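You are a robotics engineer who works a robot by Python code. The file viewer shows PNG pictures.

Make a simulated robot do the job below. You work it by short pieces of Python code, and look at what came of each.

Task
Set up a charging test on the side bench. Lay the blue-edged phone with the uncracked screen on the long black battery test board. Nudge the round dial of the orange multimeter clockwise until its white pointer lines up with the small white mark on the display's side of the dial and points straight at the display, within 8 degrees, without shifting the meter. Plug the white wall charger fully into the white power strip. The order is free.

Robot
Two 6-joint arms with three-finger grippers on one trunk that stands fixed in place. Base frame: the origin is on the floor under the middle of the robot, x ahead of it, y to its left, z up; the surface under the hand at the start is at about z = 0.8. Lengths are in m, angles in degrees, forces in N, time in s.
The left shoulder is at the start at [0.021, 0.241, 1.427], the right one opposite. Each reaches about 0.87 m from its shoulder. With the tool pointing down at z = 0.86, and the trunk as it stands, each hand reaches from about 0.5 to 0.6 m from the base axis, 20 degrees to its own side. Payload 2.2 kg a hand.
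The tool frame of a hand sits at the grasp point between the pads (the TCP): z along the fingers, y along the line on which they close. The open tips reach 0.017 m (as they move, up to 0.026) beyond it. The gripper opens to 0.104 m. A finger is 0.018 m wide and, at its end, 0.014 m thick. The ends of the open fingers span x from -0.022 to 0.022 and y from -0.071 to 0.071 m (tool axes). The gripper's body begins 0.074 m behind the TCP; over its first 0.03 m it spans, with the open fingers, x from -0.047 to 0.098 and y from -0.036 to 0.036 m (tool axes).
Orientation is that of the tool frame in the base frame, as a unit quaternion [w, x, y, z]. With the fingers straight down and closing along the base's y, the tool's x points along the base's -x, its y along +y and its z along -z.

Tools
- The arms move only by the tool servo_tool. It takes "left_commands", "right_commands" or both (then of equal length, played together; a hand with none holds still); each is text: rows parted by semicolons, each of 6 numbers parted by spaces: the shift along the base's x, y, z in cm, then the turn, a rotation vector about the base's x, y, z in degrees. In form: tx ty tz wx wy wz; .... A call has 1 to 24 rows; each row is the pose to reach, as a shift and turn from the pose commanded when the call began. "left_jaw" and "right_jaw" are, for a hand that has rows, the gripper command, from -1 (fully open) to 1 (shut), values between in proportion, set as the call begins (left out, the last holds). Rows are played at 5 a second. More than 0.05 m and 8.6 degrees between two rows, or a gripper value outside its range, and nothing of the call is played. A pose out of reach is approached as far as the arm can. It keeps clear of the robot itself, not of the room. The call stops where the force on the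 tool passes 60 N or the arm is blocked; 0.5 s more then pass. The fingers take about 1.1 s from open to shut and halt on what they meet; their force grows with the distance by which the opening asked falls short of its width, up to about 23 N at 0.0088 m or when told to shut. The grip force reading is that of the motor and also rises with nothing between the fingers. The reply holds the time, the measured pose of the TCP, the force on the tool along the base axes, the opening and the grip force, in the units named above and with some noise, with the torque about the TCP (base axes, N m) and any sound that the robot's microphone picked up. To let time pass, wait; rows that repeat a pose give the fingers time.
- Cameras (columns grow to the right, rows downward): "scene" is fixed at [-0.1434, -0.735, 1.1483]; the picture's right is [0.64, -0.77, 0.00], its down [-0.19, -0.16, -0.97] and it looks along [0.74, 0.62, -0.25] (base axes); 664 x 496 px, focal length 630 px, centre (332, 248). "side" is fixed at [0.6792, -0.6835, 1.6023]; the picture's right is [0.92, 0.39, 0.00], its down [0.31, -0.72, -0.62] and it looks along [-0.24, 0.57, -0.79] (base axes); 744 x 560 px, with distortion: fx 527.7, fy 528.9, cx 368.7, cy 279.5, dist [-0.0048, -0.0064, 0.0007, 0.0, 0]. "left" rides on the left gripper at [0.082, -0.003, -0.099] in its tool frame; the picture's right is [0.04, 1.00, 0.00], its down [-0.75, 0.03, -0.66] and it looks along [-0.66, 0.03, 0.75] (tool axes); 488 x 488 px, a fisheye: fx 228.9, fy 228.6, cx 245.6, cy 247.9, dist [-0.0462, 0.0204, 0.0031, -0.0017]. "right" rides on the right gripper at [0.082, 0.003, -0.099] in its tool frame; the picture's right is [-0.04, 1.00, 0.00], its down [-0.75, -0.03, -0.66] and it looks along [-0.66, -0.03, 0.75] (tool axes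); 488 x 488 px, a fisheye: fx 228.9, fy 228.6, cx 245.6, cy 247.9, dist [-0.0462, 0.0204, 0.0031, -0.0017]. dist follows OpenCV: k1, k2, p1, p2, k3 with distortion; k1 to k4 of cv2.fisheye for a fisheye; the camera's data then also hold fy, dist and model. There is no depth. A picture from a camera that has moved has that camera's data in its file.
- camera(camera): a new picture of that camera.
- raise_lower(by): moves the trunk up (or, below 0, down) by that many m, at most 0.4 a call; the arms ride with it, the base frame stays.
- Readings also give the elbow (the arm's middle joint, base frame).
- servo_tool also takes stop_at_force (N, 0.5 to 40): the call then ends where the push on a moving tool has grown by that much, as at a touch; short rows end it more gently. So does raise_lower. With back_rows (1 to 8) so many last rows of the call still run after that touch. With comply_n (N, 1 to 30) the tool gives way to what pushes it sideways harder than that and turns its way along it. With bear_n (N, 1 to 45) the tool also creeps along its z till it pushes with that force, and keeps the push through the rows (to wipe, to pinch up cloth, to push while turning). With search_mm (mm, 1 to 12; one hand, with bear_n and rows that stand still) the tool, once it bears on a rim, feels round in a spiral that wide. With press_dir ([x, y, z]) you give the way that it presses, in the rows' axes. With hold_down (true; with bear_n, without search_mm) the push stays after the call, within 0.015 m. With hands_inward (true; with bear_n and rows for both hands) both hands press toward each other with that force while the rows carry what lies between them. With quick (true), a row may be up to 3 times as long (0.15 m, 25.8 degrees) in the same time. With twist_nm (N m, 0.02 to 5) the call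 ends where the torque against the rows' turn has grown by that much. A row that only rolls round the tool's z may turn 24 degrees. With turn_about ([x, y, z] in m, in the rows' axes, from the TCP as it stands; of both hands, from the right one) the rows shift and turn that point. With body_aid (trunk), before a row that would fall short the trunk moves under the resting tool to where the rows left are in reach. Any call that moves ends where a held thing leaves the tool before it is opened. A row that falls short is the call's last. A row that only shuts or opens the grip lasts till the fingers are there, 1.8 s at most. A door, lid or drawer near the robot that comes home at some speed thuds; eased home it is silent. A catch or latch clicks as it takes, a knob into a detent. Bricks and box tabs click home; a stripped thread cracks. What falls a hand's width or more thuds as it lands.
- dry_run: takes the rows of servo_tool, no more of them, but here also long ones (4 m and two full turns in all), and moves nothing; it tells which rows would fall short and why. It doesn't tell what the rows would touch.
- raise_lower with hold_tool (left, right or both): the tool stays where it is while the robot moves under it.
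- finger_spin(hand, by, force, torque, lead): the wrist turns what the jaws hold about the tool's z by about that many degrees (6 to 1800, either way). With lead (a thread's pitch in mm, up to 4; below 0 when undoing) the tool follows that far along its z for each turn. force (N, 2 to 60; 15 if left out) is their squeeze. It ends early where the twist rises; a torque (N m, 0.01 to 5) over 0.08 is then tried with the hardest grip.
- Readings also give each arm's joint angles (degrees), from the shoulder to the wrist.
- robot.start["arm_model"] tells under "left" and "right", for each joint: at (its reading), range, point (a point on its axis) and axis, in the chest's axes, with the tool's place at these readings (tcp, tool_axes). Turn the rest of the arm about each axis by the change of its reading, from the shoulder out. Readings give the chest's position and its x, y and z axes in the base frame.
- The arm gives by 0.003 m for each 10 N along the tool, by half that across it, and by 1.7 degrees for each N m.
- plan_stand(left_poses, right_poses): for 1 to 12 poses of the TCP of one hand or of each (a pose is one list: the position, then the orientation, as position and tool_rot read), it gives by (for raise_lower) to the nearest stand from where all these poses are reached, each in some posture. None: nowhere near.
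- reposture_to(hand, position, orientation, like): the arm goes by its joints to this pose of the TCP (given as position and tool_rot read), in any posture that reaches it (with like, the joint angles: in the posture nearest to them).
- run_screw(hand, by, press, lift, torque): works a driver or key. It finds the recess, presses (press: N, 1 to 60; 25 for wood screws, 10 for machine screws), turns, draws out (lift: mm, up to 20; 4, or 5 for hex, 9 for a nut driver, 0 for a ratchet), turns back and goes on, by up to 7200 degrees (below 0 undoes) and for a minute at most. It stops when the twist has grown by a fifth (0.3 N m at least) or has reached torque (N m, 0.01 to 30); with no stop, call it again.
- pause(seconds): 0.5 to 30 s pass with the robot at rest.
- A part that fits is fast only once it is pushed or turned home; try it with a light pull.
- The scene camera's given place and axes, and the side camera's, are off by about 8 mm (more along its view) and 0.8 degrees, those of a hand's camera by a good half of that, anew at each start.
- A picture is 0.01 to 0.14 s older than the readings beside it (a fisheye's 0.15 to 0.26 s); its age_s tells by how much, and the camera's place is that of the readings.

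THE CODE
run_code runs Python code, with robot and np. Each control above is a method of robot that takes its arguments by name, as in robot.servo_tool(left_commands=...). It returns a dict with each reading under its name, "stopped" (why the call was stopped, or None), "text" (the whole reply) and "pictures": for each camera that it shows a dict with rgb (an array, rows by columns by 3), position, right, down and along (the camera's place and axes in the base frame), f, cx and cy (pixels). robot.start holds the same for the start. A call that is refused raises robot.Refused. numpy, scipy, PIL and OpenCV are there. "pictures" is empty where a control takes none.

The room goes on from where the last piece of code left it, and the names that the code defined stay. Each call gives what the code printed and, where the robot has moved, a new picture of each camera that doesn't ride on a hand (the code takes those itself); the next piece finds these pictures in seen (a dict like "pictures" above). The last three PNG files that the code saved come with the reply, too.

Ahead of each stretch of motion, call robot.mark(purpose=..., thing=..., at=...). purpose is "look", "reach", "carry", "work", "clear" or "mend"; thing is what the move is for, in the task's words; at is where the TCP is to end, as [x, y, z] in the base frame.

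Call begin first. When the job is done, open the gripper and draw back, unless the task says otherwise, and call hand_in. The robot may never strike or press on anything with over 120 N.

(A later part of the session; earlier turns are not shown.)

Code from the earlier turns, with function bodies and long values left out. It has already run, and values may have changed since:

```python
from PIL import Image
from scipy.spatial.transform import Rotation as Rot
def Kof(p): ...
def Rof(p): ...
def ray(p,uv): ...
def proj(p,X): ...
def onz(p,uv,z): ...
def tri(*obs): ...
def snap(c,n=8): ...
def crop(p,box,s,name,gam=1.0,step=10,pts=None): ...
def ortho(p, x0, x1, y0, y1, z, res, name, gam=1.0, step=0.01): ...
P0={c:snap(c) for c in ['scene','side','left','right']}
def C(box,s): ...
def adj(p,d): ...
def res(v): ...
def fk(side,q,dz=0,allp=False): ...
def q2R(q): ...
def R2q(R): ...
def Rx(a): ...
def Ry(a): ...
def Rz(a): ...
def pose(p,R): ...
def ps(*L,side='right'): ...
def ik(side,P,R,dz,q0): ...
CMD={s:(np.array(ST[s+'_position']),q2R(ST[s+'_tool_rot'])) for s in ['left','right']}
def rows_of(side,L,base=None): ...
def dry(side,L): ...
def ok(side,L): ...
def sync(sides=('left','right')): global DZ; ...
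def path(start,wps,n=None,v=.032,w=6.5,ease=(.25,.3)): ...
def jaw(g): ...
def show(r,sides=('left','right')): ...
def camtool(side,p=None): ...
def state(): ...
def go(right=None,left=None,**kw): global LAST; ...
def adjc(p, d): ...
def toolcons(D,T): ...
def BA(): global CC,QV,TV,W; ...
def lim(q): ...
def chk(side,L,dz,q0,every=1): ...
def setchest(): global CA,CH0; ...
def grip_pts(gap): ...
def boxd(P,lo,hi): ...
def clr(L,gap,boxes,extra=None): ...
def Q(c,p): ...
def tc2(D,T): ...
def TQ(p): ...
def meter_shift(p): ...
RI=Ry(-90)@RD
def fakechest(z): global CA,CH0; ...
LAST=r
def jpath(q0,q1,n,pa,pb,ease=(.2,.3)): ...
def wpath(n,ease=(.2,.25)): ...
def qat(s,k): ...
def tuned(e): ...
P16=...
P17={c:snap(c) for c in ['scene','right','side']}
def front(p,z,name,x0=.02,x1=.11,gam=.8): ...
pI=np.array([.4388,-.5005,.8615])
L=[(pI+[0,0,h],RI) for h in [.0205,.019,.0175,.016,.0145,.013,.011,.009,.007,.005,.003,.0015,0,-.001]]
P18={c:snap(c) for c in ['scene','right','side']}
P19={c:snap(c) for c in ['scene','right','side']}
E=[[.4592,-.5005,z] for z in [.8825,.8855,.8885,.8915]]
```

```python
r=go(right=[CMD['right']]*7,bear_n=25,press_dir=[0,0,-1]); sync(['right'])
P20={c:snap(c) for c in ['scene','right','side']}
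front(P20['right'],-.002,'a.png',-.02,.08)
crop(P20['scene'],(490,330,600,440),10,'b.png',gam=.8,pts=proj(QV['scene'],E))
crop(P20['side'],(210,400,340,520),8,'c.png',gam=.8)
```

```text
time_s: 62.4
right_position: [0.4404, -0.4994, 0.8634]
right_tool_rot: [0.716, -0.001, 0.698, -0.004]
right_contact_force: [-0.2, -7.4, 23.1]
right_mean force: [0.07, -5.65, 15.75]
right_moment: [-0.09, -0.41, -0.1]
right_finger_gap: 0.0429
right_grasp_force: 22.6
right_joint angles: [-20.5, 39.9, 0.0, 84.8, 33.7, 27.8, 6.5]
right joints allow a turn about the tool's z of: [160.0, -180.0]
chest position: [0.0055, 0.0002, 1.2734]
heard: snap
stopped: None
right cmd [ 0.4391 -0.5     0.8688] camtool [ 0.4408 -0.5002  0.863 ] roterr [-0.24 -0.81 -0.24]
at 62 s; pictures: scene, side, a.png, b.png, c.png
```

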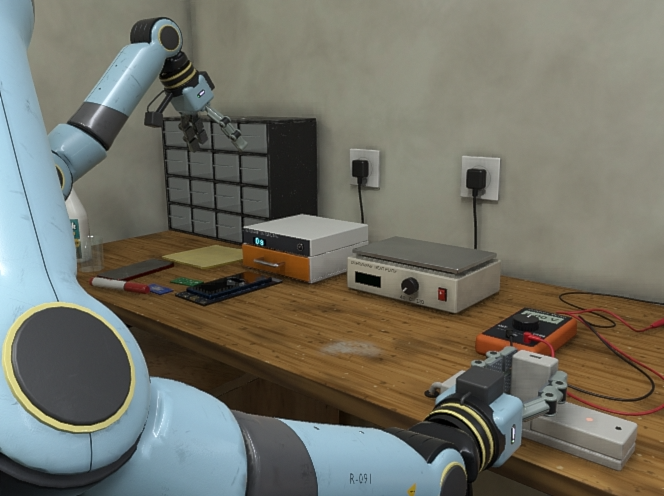

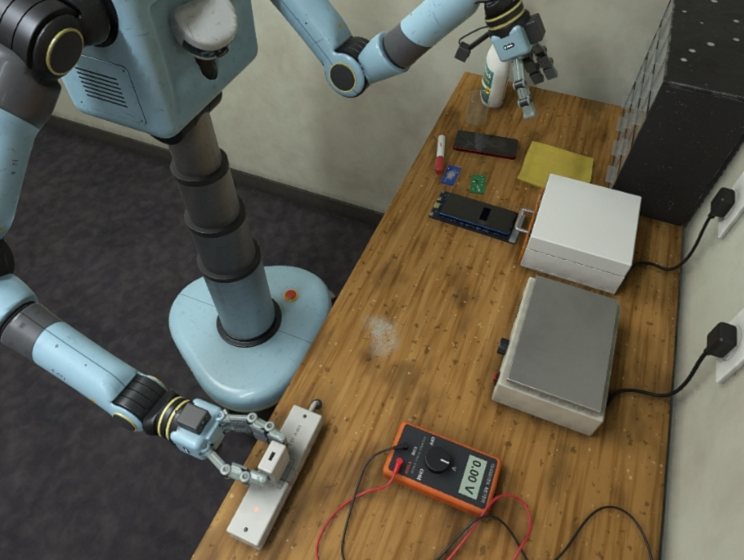

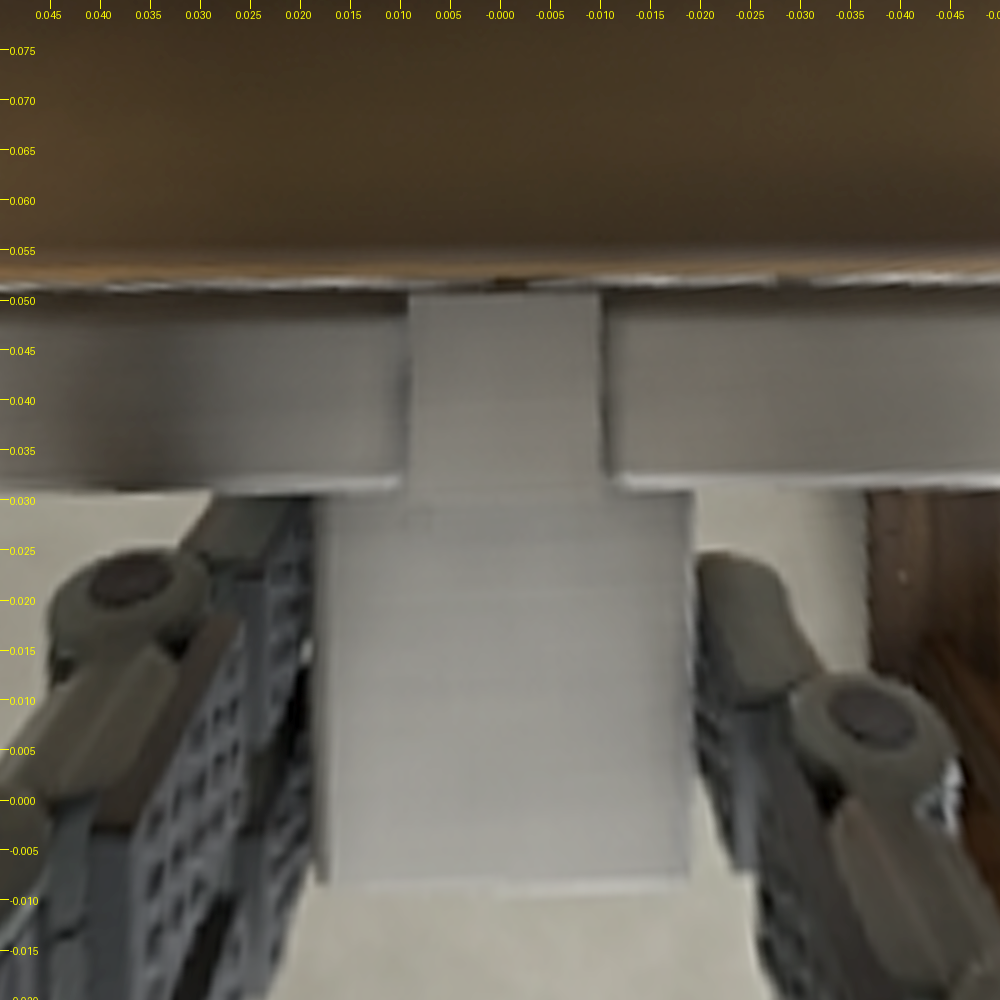

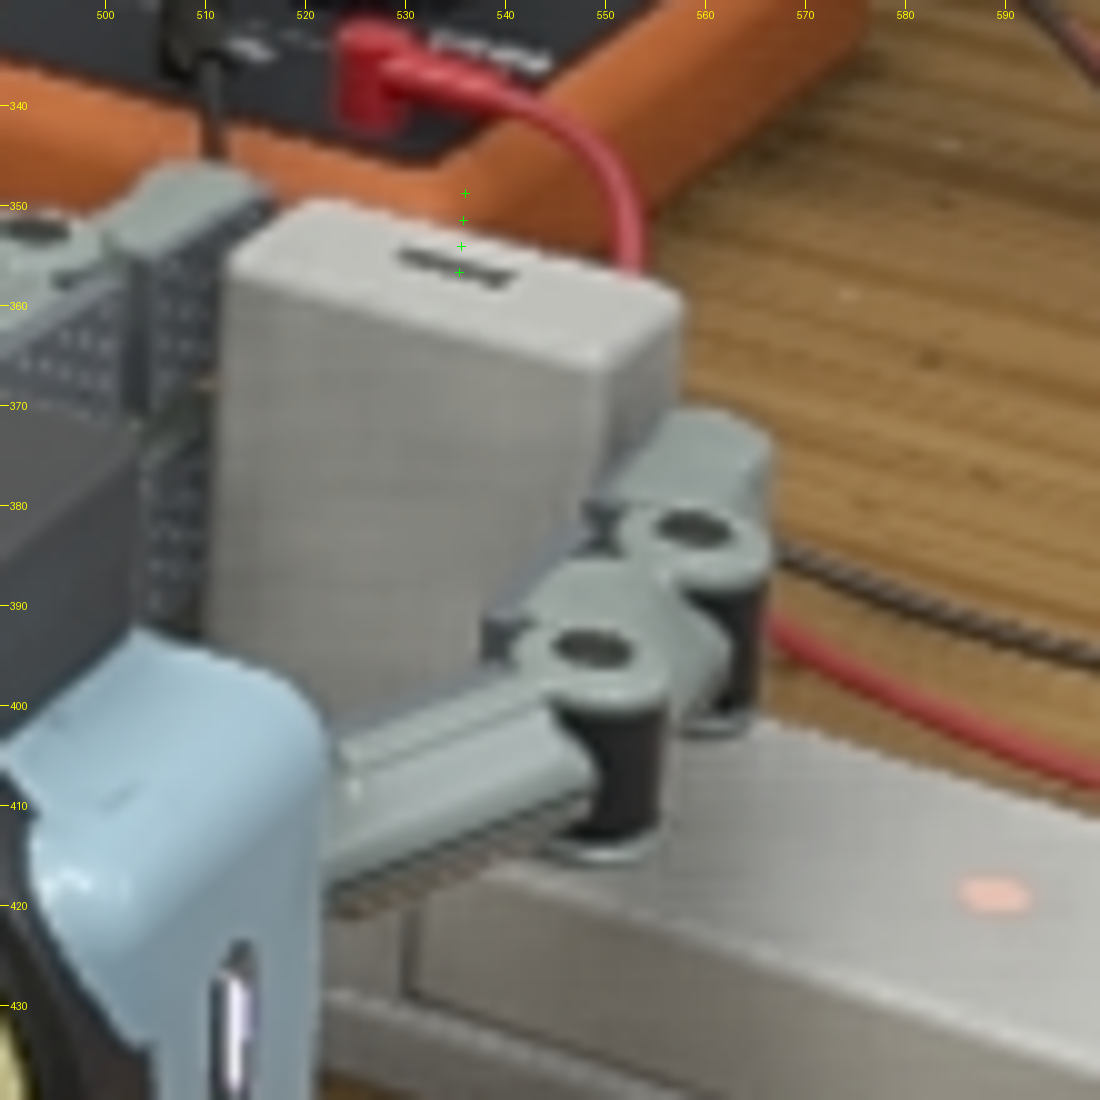

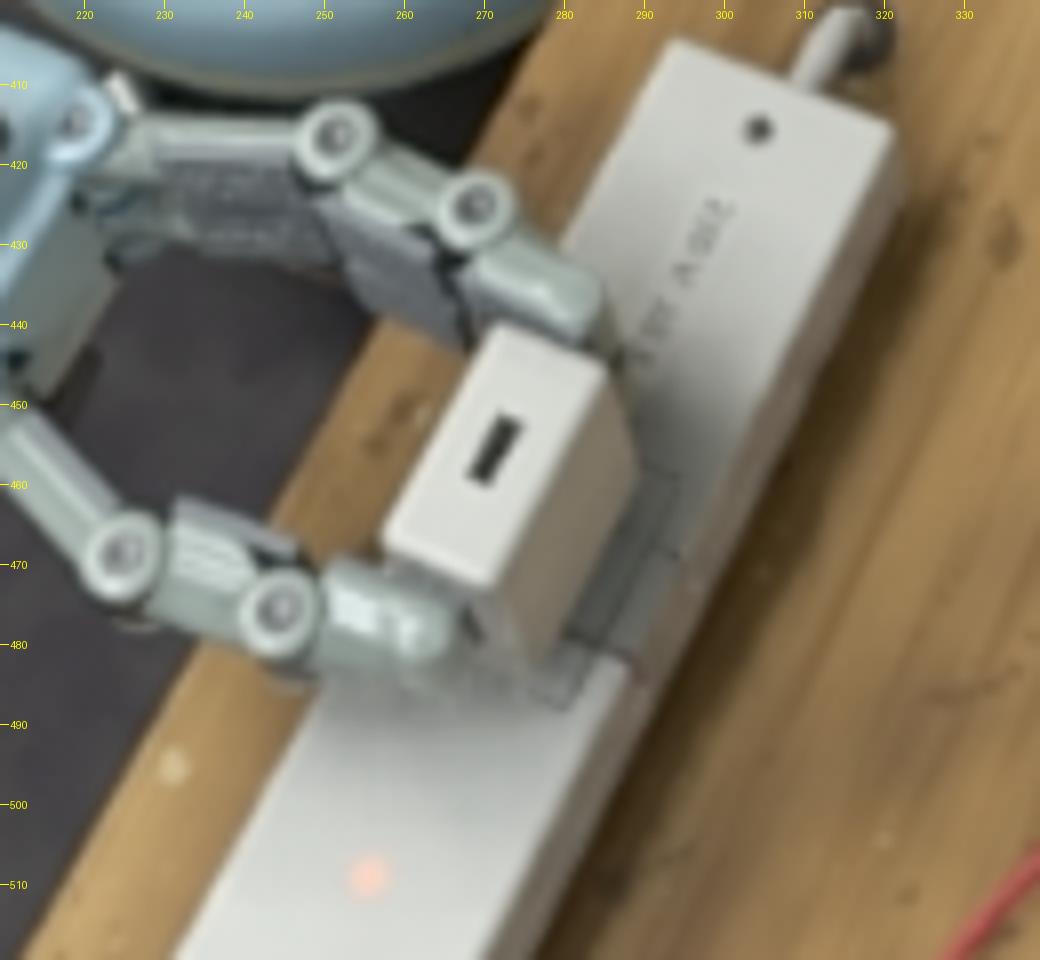

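```python
r=robot.pause(seconds=.5); LAST=r; show(r,['right']); sync(['right']); print(camtool('right')[0])
```

```text
time_s: 62.9
right_position: [0.4404, -0.4994, 0.8634]
right_tool_rot: [0.716, -0.002, 0.698, -0.003]
right_contact_force: [-0.2, -8.2, 23.0]
right_mean force: [-0.87, -7.65, 22.8]
right_moment: [-0.09, -0.4, -0.17]
right_finger_gap: 0.0429
right_grasp_force: 23.1
right_joint angles: [-20.5, 39.9, 0.0, 84.8, 33.7, 27.8, 6.5]
chest position: [0.0056, 0.0003, 1.2733]
stopped: None
[ 0.4409 -0.5003  0.863 ]
at 63 s; pictures: scene, side
```

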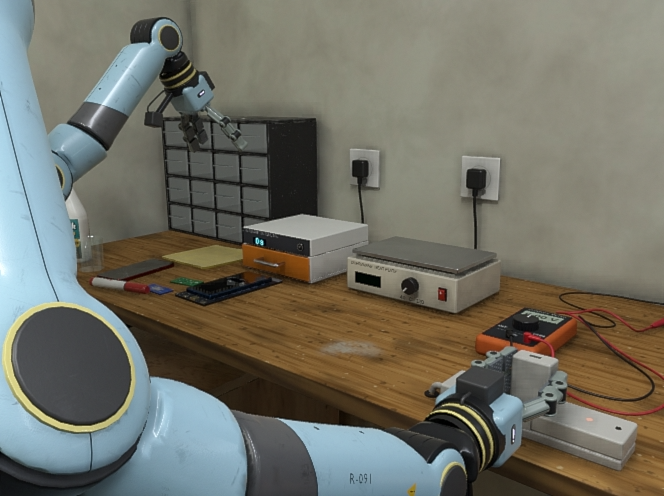

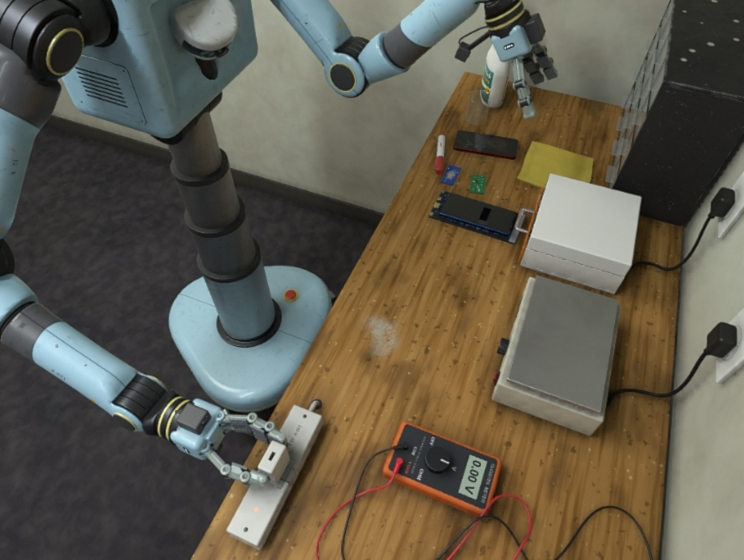

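```python
def up(d,n=2):
    p,R=CMD['right']; return go(right=[(p+[0,0,d*(i+1)/n],R) for i in range(n)])
r=up(.004); F1=r['right_contact_force'][2]; kz=(22.9-F1)/.004; print('k',kz)
```

```text
time_s: 63.5
right_position: [0.4407, -0.4996, 0.8634]
right_tool_rot: [0.714, 0.0, 0.7, -0.002]
right_contact_force: [-0.1, -5.8, 14.6]
right_moment: [-0.02, -0.39, -0.08]
right_finger_gap: 0.0433
right_grasp_force: 23.2
right_joint angles: [-20.7, 40.2, 0.0, 85.1, 34.3, 27.4, 6.4]
right joints allow a turn about the tool's z of: [160.0, -180.0]
chest position: [0.0076, 0.0011, 1.2737]
stopped: None
right cmd [ 0.4406 -0.4999  0.8672] camtool [ 0.4393 -0.5005  0.863 ] roterr [ 0.24  0.32 -0.08]
k 2074.9999999999995
at 64 s; pictures: scene, side
```

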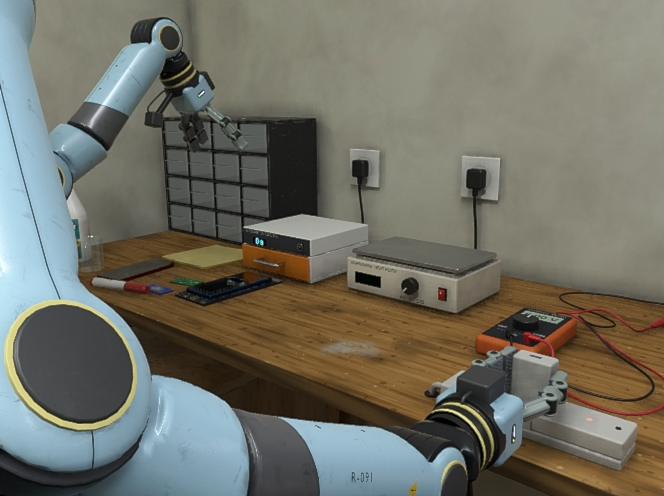

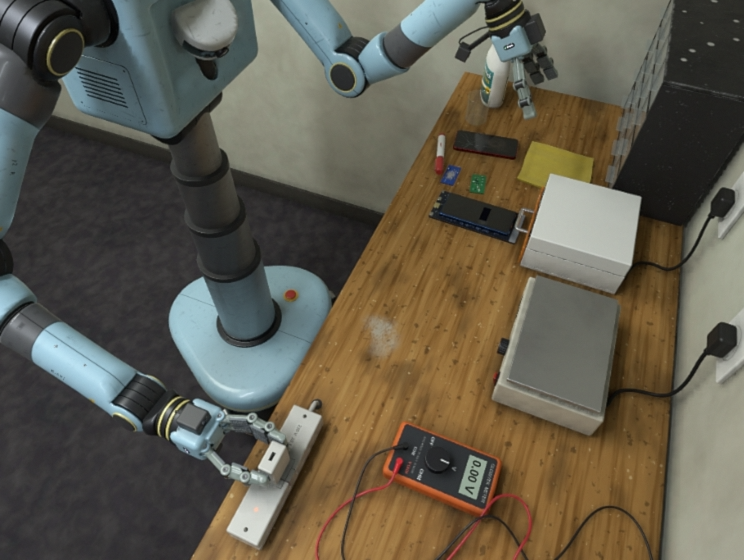

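```python
p,R=CMD['right']
r=go(right=[(p+[0,0,d],R) for d in [.003,.006,.0082,.0082]])
P21={c:snap(c) for c in ['scene','right']}
front(P21['right'],-.002,'a.png',-.02,.08)
crop(P21['scene'],(490,330,600,440),10,'b.png',gam=.8,pts=proj(QV['scene'],E))
```

```text
time_s: 64.5
right_position: [0.4402, -0.4995, 0.8646]
right_tool_rot: [0.708, 0.001, 0.706, -0.002]
right_contact_force: [1.1, 0.2, -5.5]
right_moment: [0.13, -0.1, 0.0]
right_finger_gap: 0.0433
right_grasp_force: 22.6
right_joint angles: [-21.4, 40.9, 0.0, 86.3, 36.3, 26.2, 5.1]
right joints allow a turn about the tool's z of: [160.0, -170.0]
chest position: [0.0081, -0.0005, 1.2734]
stopped: None
right cmd [ 0.4406 -0.4999  0.8754] camtool [ 0.4409 -0.4999  0.8639] roterr [ 0.33  1.3  -0.16]
at 64 s; pictures: scene, side, a.png, b.png
```

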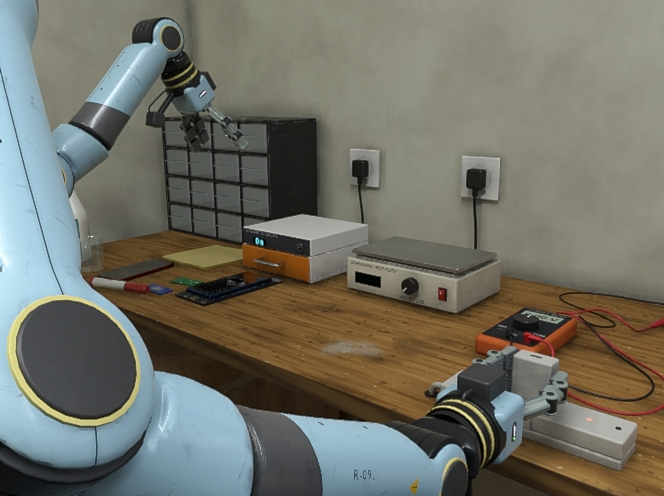

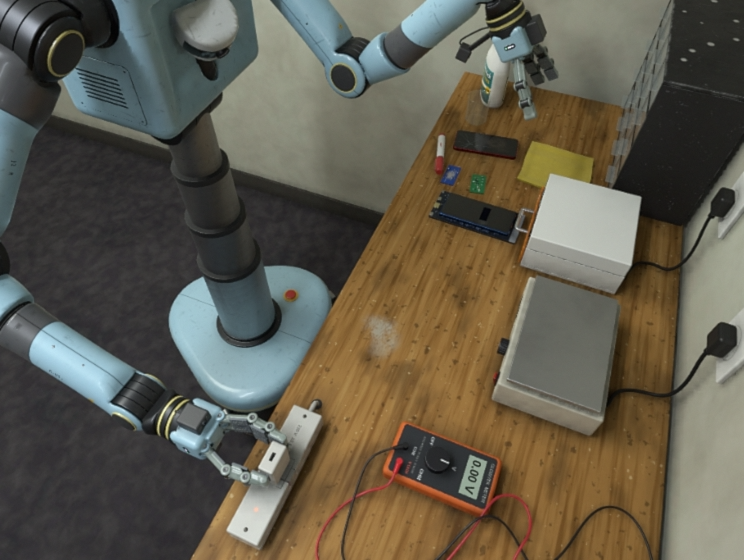

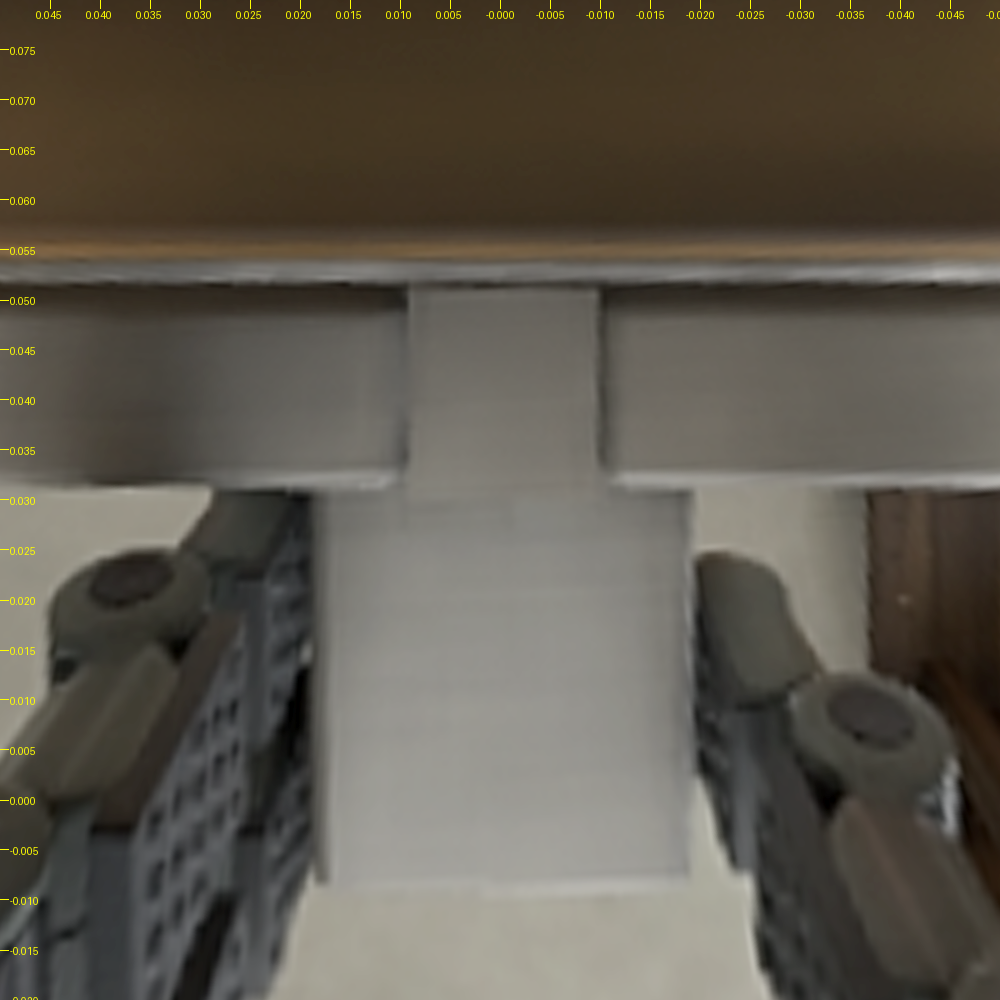

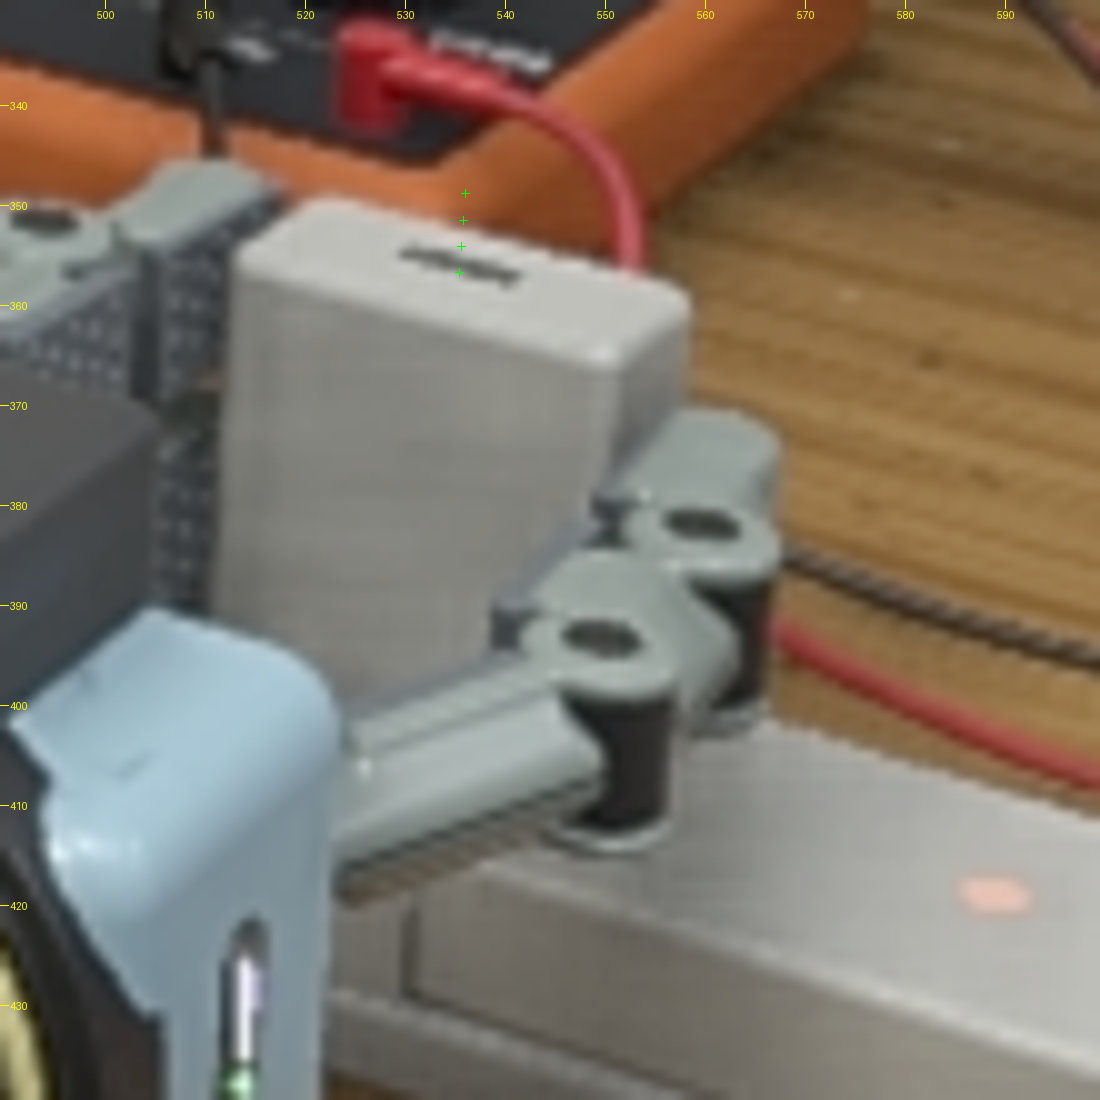

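```python
pE=np.array([.345,-.485,.916])
robot.mark(purpose='clear',thing='white wall charger',at=pE.tolist())
p,R=CMD['right']
r=go(right=[(p-[0,0,.0027],R)],right_jaw=-1); sync(['right'])
L=path(CMD['right'],[([.415,-.499,.878],RI),(pE,RI)],n=8)
chk('right',L,0,LAST['right_joint angles'],4); a=dry('right',L); print(a)
if a.startswith('every') and r['right_finger_gap']>.055: r=go(right=L)
P22={c:snap(c) for c in ['scene','right','side','left']}; print(meter_shift(P22))
ortho(TQ(P22['right']),.02,.12,-.075,.045,.104,.00012,'a.png',gam=.8,step=.005)
im=Image.new('RGB',(1500,750))
im.paste(ortho(Q('side',P22['side']),.60,.765,-.48,-.315,.8425,.00022,None,gam=.7,step=.02),(0,0))
im.paste(ortho(Q('side',P22['side']),.47,.71,.02,.26,.808,.00032,None,gam=.7,step=.02),(750,0)); im.save('b.png')
d=np.abs(P22['side']['rgb'].astype(float)/P22['side']['rgb'].mean()-P0['side']['rgb'].astype(float)/P0['side']['rgb'].mean()).mean(2)
Image.fromarray(np.clip(d*300,0,255).astype(np.uint8)).resize((1488,1120)).save('c.png')
```

```text
time_s: 65.3
right_position: [0.4404, -0.4986, 0.8617]
right_tool_rot: [0.709, 0.001, 0.706, 0.0]
right_contact_force: [0.5, 0.3, 0.4]
right_moment: [-0.02, -0.01, 0.01]
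right_finger_gap: 0.1041
right_grasp_force: 0.1
right_joint angles: [-21.3, 40.5, 0.0, 86.1, 35.5, 26.3, 5.6]
right joints allow a turn about the tool's z of: [160.0, -170.0]
chest position: [0.0069, -0.001, 1.273]
stopped: None
right cmd [ 0.4406 -0.4999  0.8727] camtool [ 0.4395 -0.4977  0.8619] roterr [0.49 1.22 0.  ]
0 [ 0.436 -0.499  0.865] [-22.3  41.1  86.9  37.1  26.6   4.5] err 0.00 chestmargin 50.1 
4 [ 0.375 -0.494  0.901] [-39.9  53.2 100.5  64.4  36.2 -14.3] err 0.00 chestmargin 62.2 
7 [ 0.345 -0.485  0.916] [-49.1  59.3 106.3  73.2  44.2 -20.3] err 0.00 chestmargin 68.3 
every row is in reach
time_s: 67.4
right_position: [0.3431, -0.4846, 0.9162]
right_tool_rot: [0.705, -0.001, 0.709, -0.002]
right_contact_force: [-0.2, 0.2, 0.0]
right_moment: [0.0, 0.0, 0.0]
right_finger_gap: 0.1041
right_grasp_force: 0.1
right_joint angles: [-49.8, 60.0, 0.0, 106.9, 74.4, 44.7, -21.4]
right joints allow a turn about the tool's z of: [190.0, -150.0]
chest position: [0.007, -0.0012, 1.2729]
stopped: None
right cmd [ 0.345 -0.485  0.916] camtool [ 0.3436 -0.4846  0.916 ] roterr [-0.24  0.32 -0.08]
[('side', 0.8, array([ 0.28, -0.31], dtype=float32)), ('scene', 0.79, array([-0.79, -0.87], dtype=float32))]
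at 67 s; pictures: scene, side, a.png, b.png, c.png
```

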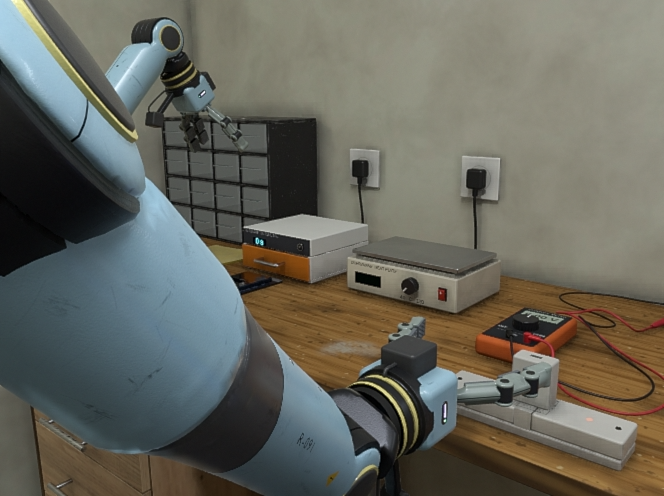

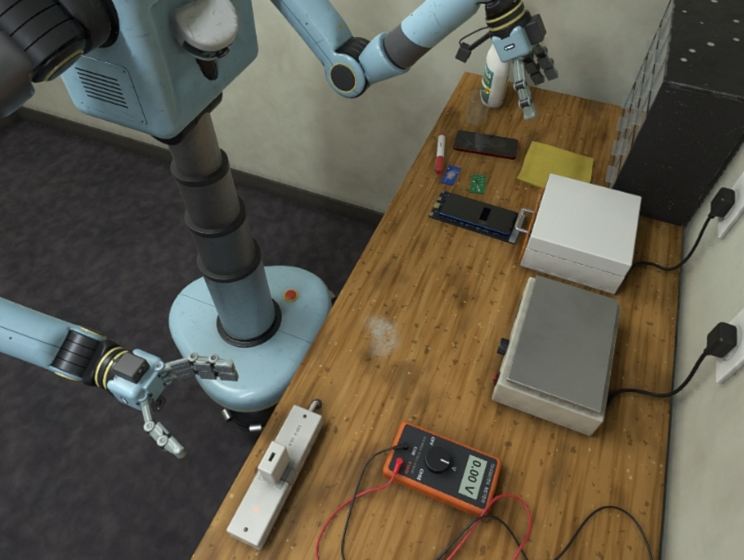

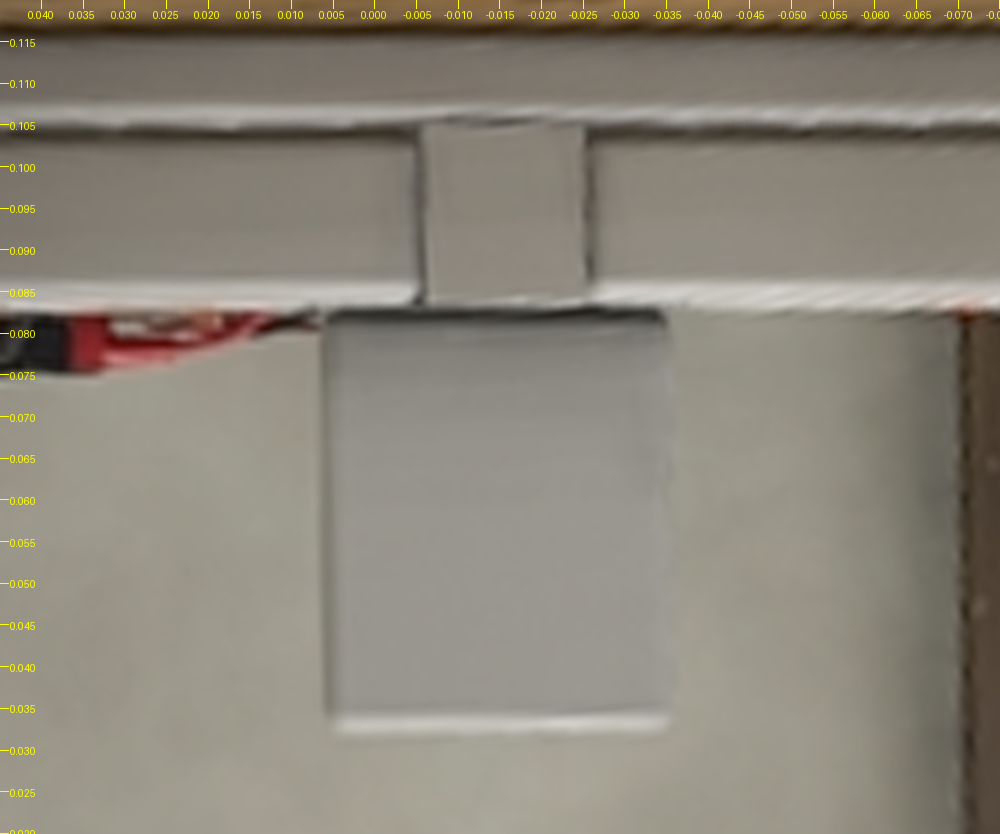

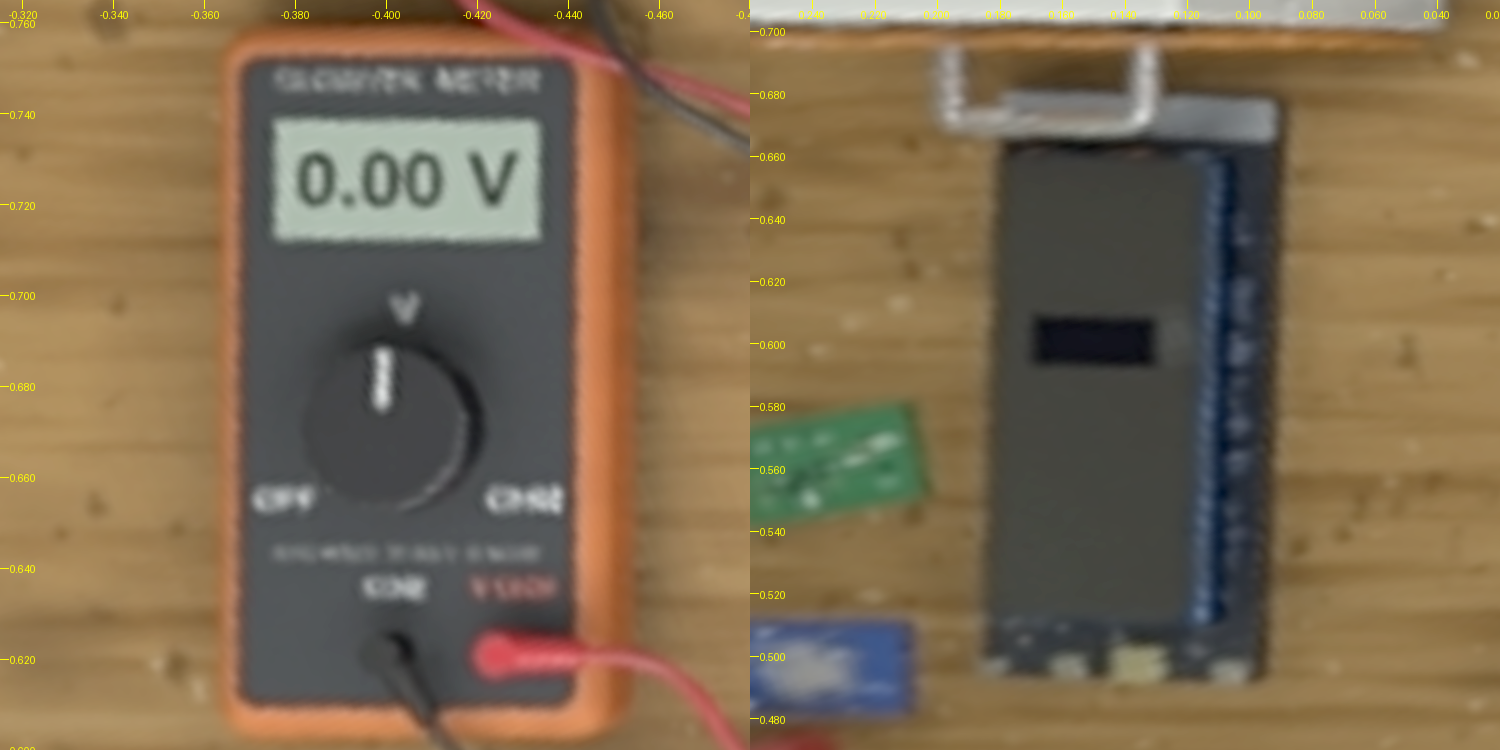

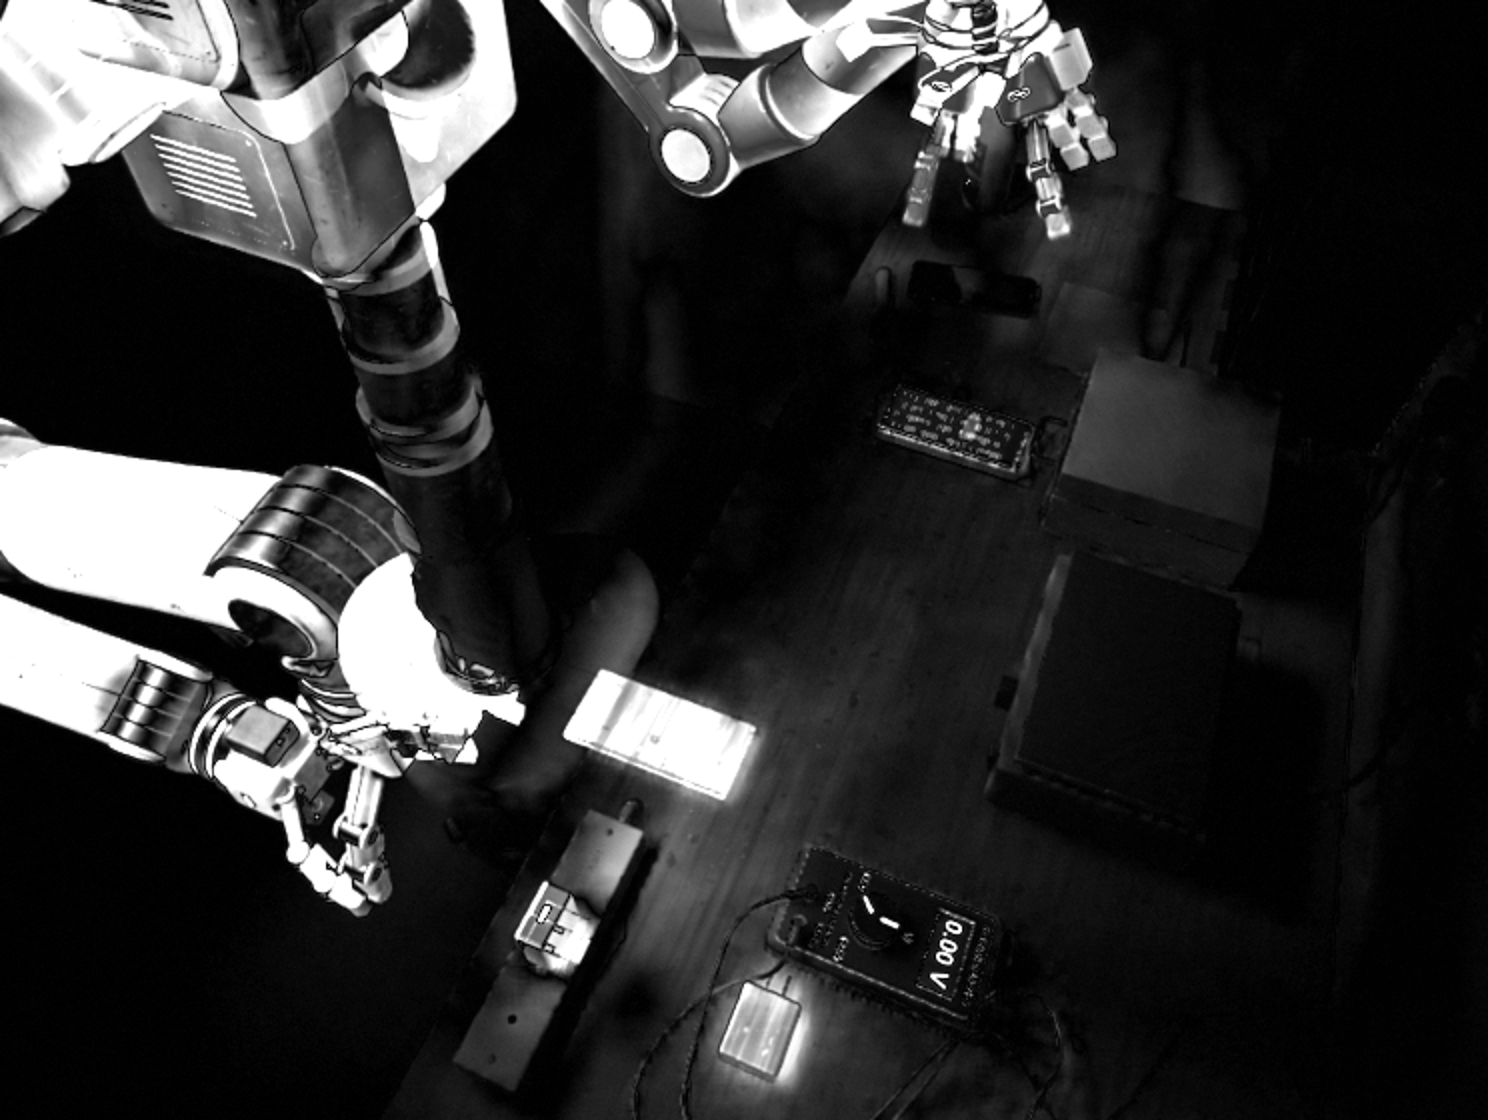

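Request:
hand_in()

```text
Handed in.
```

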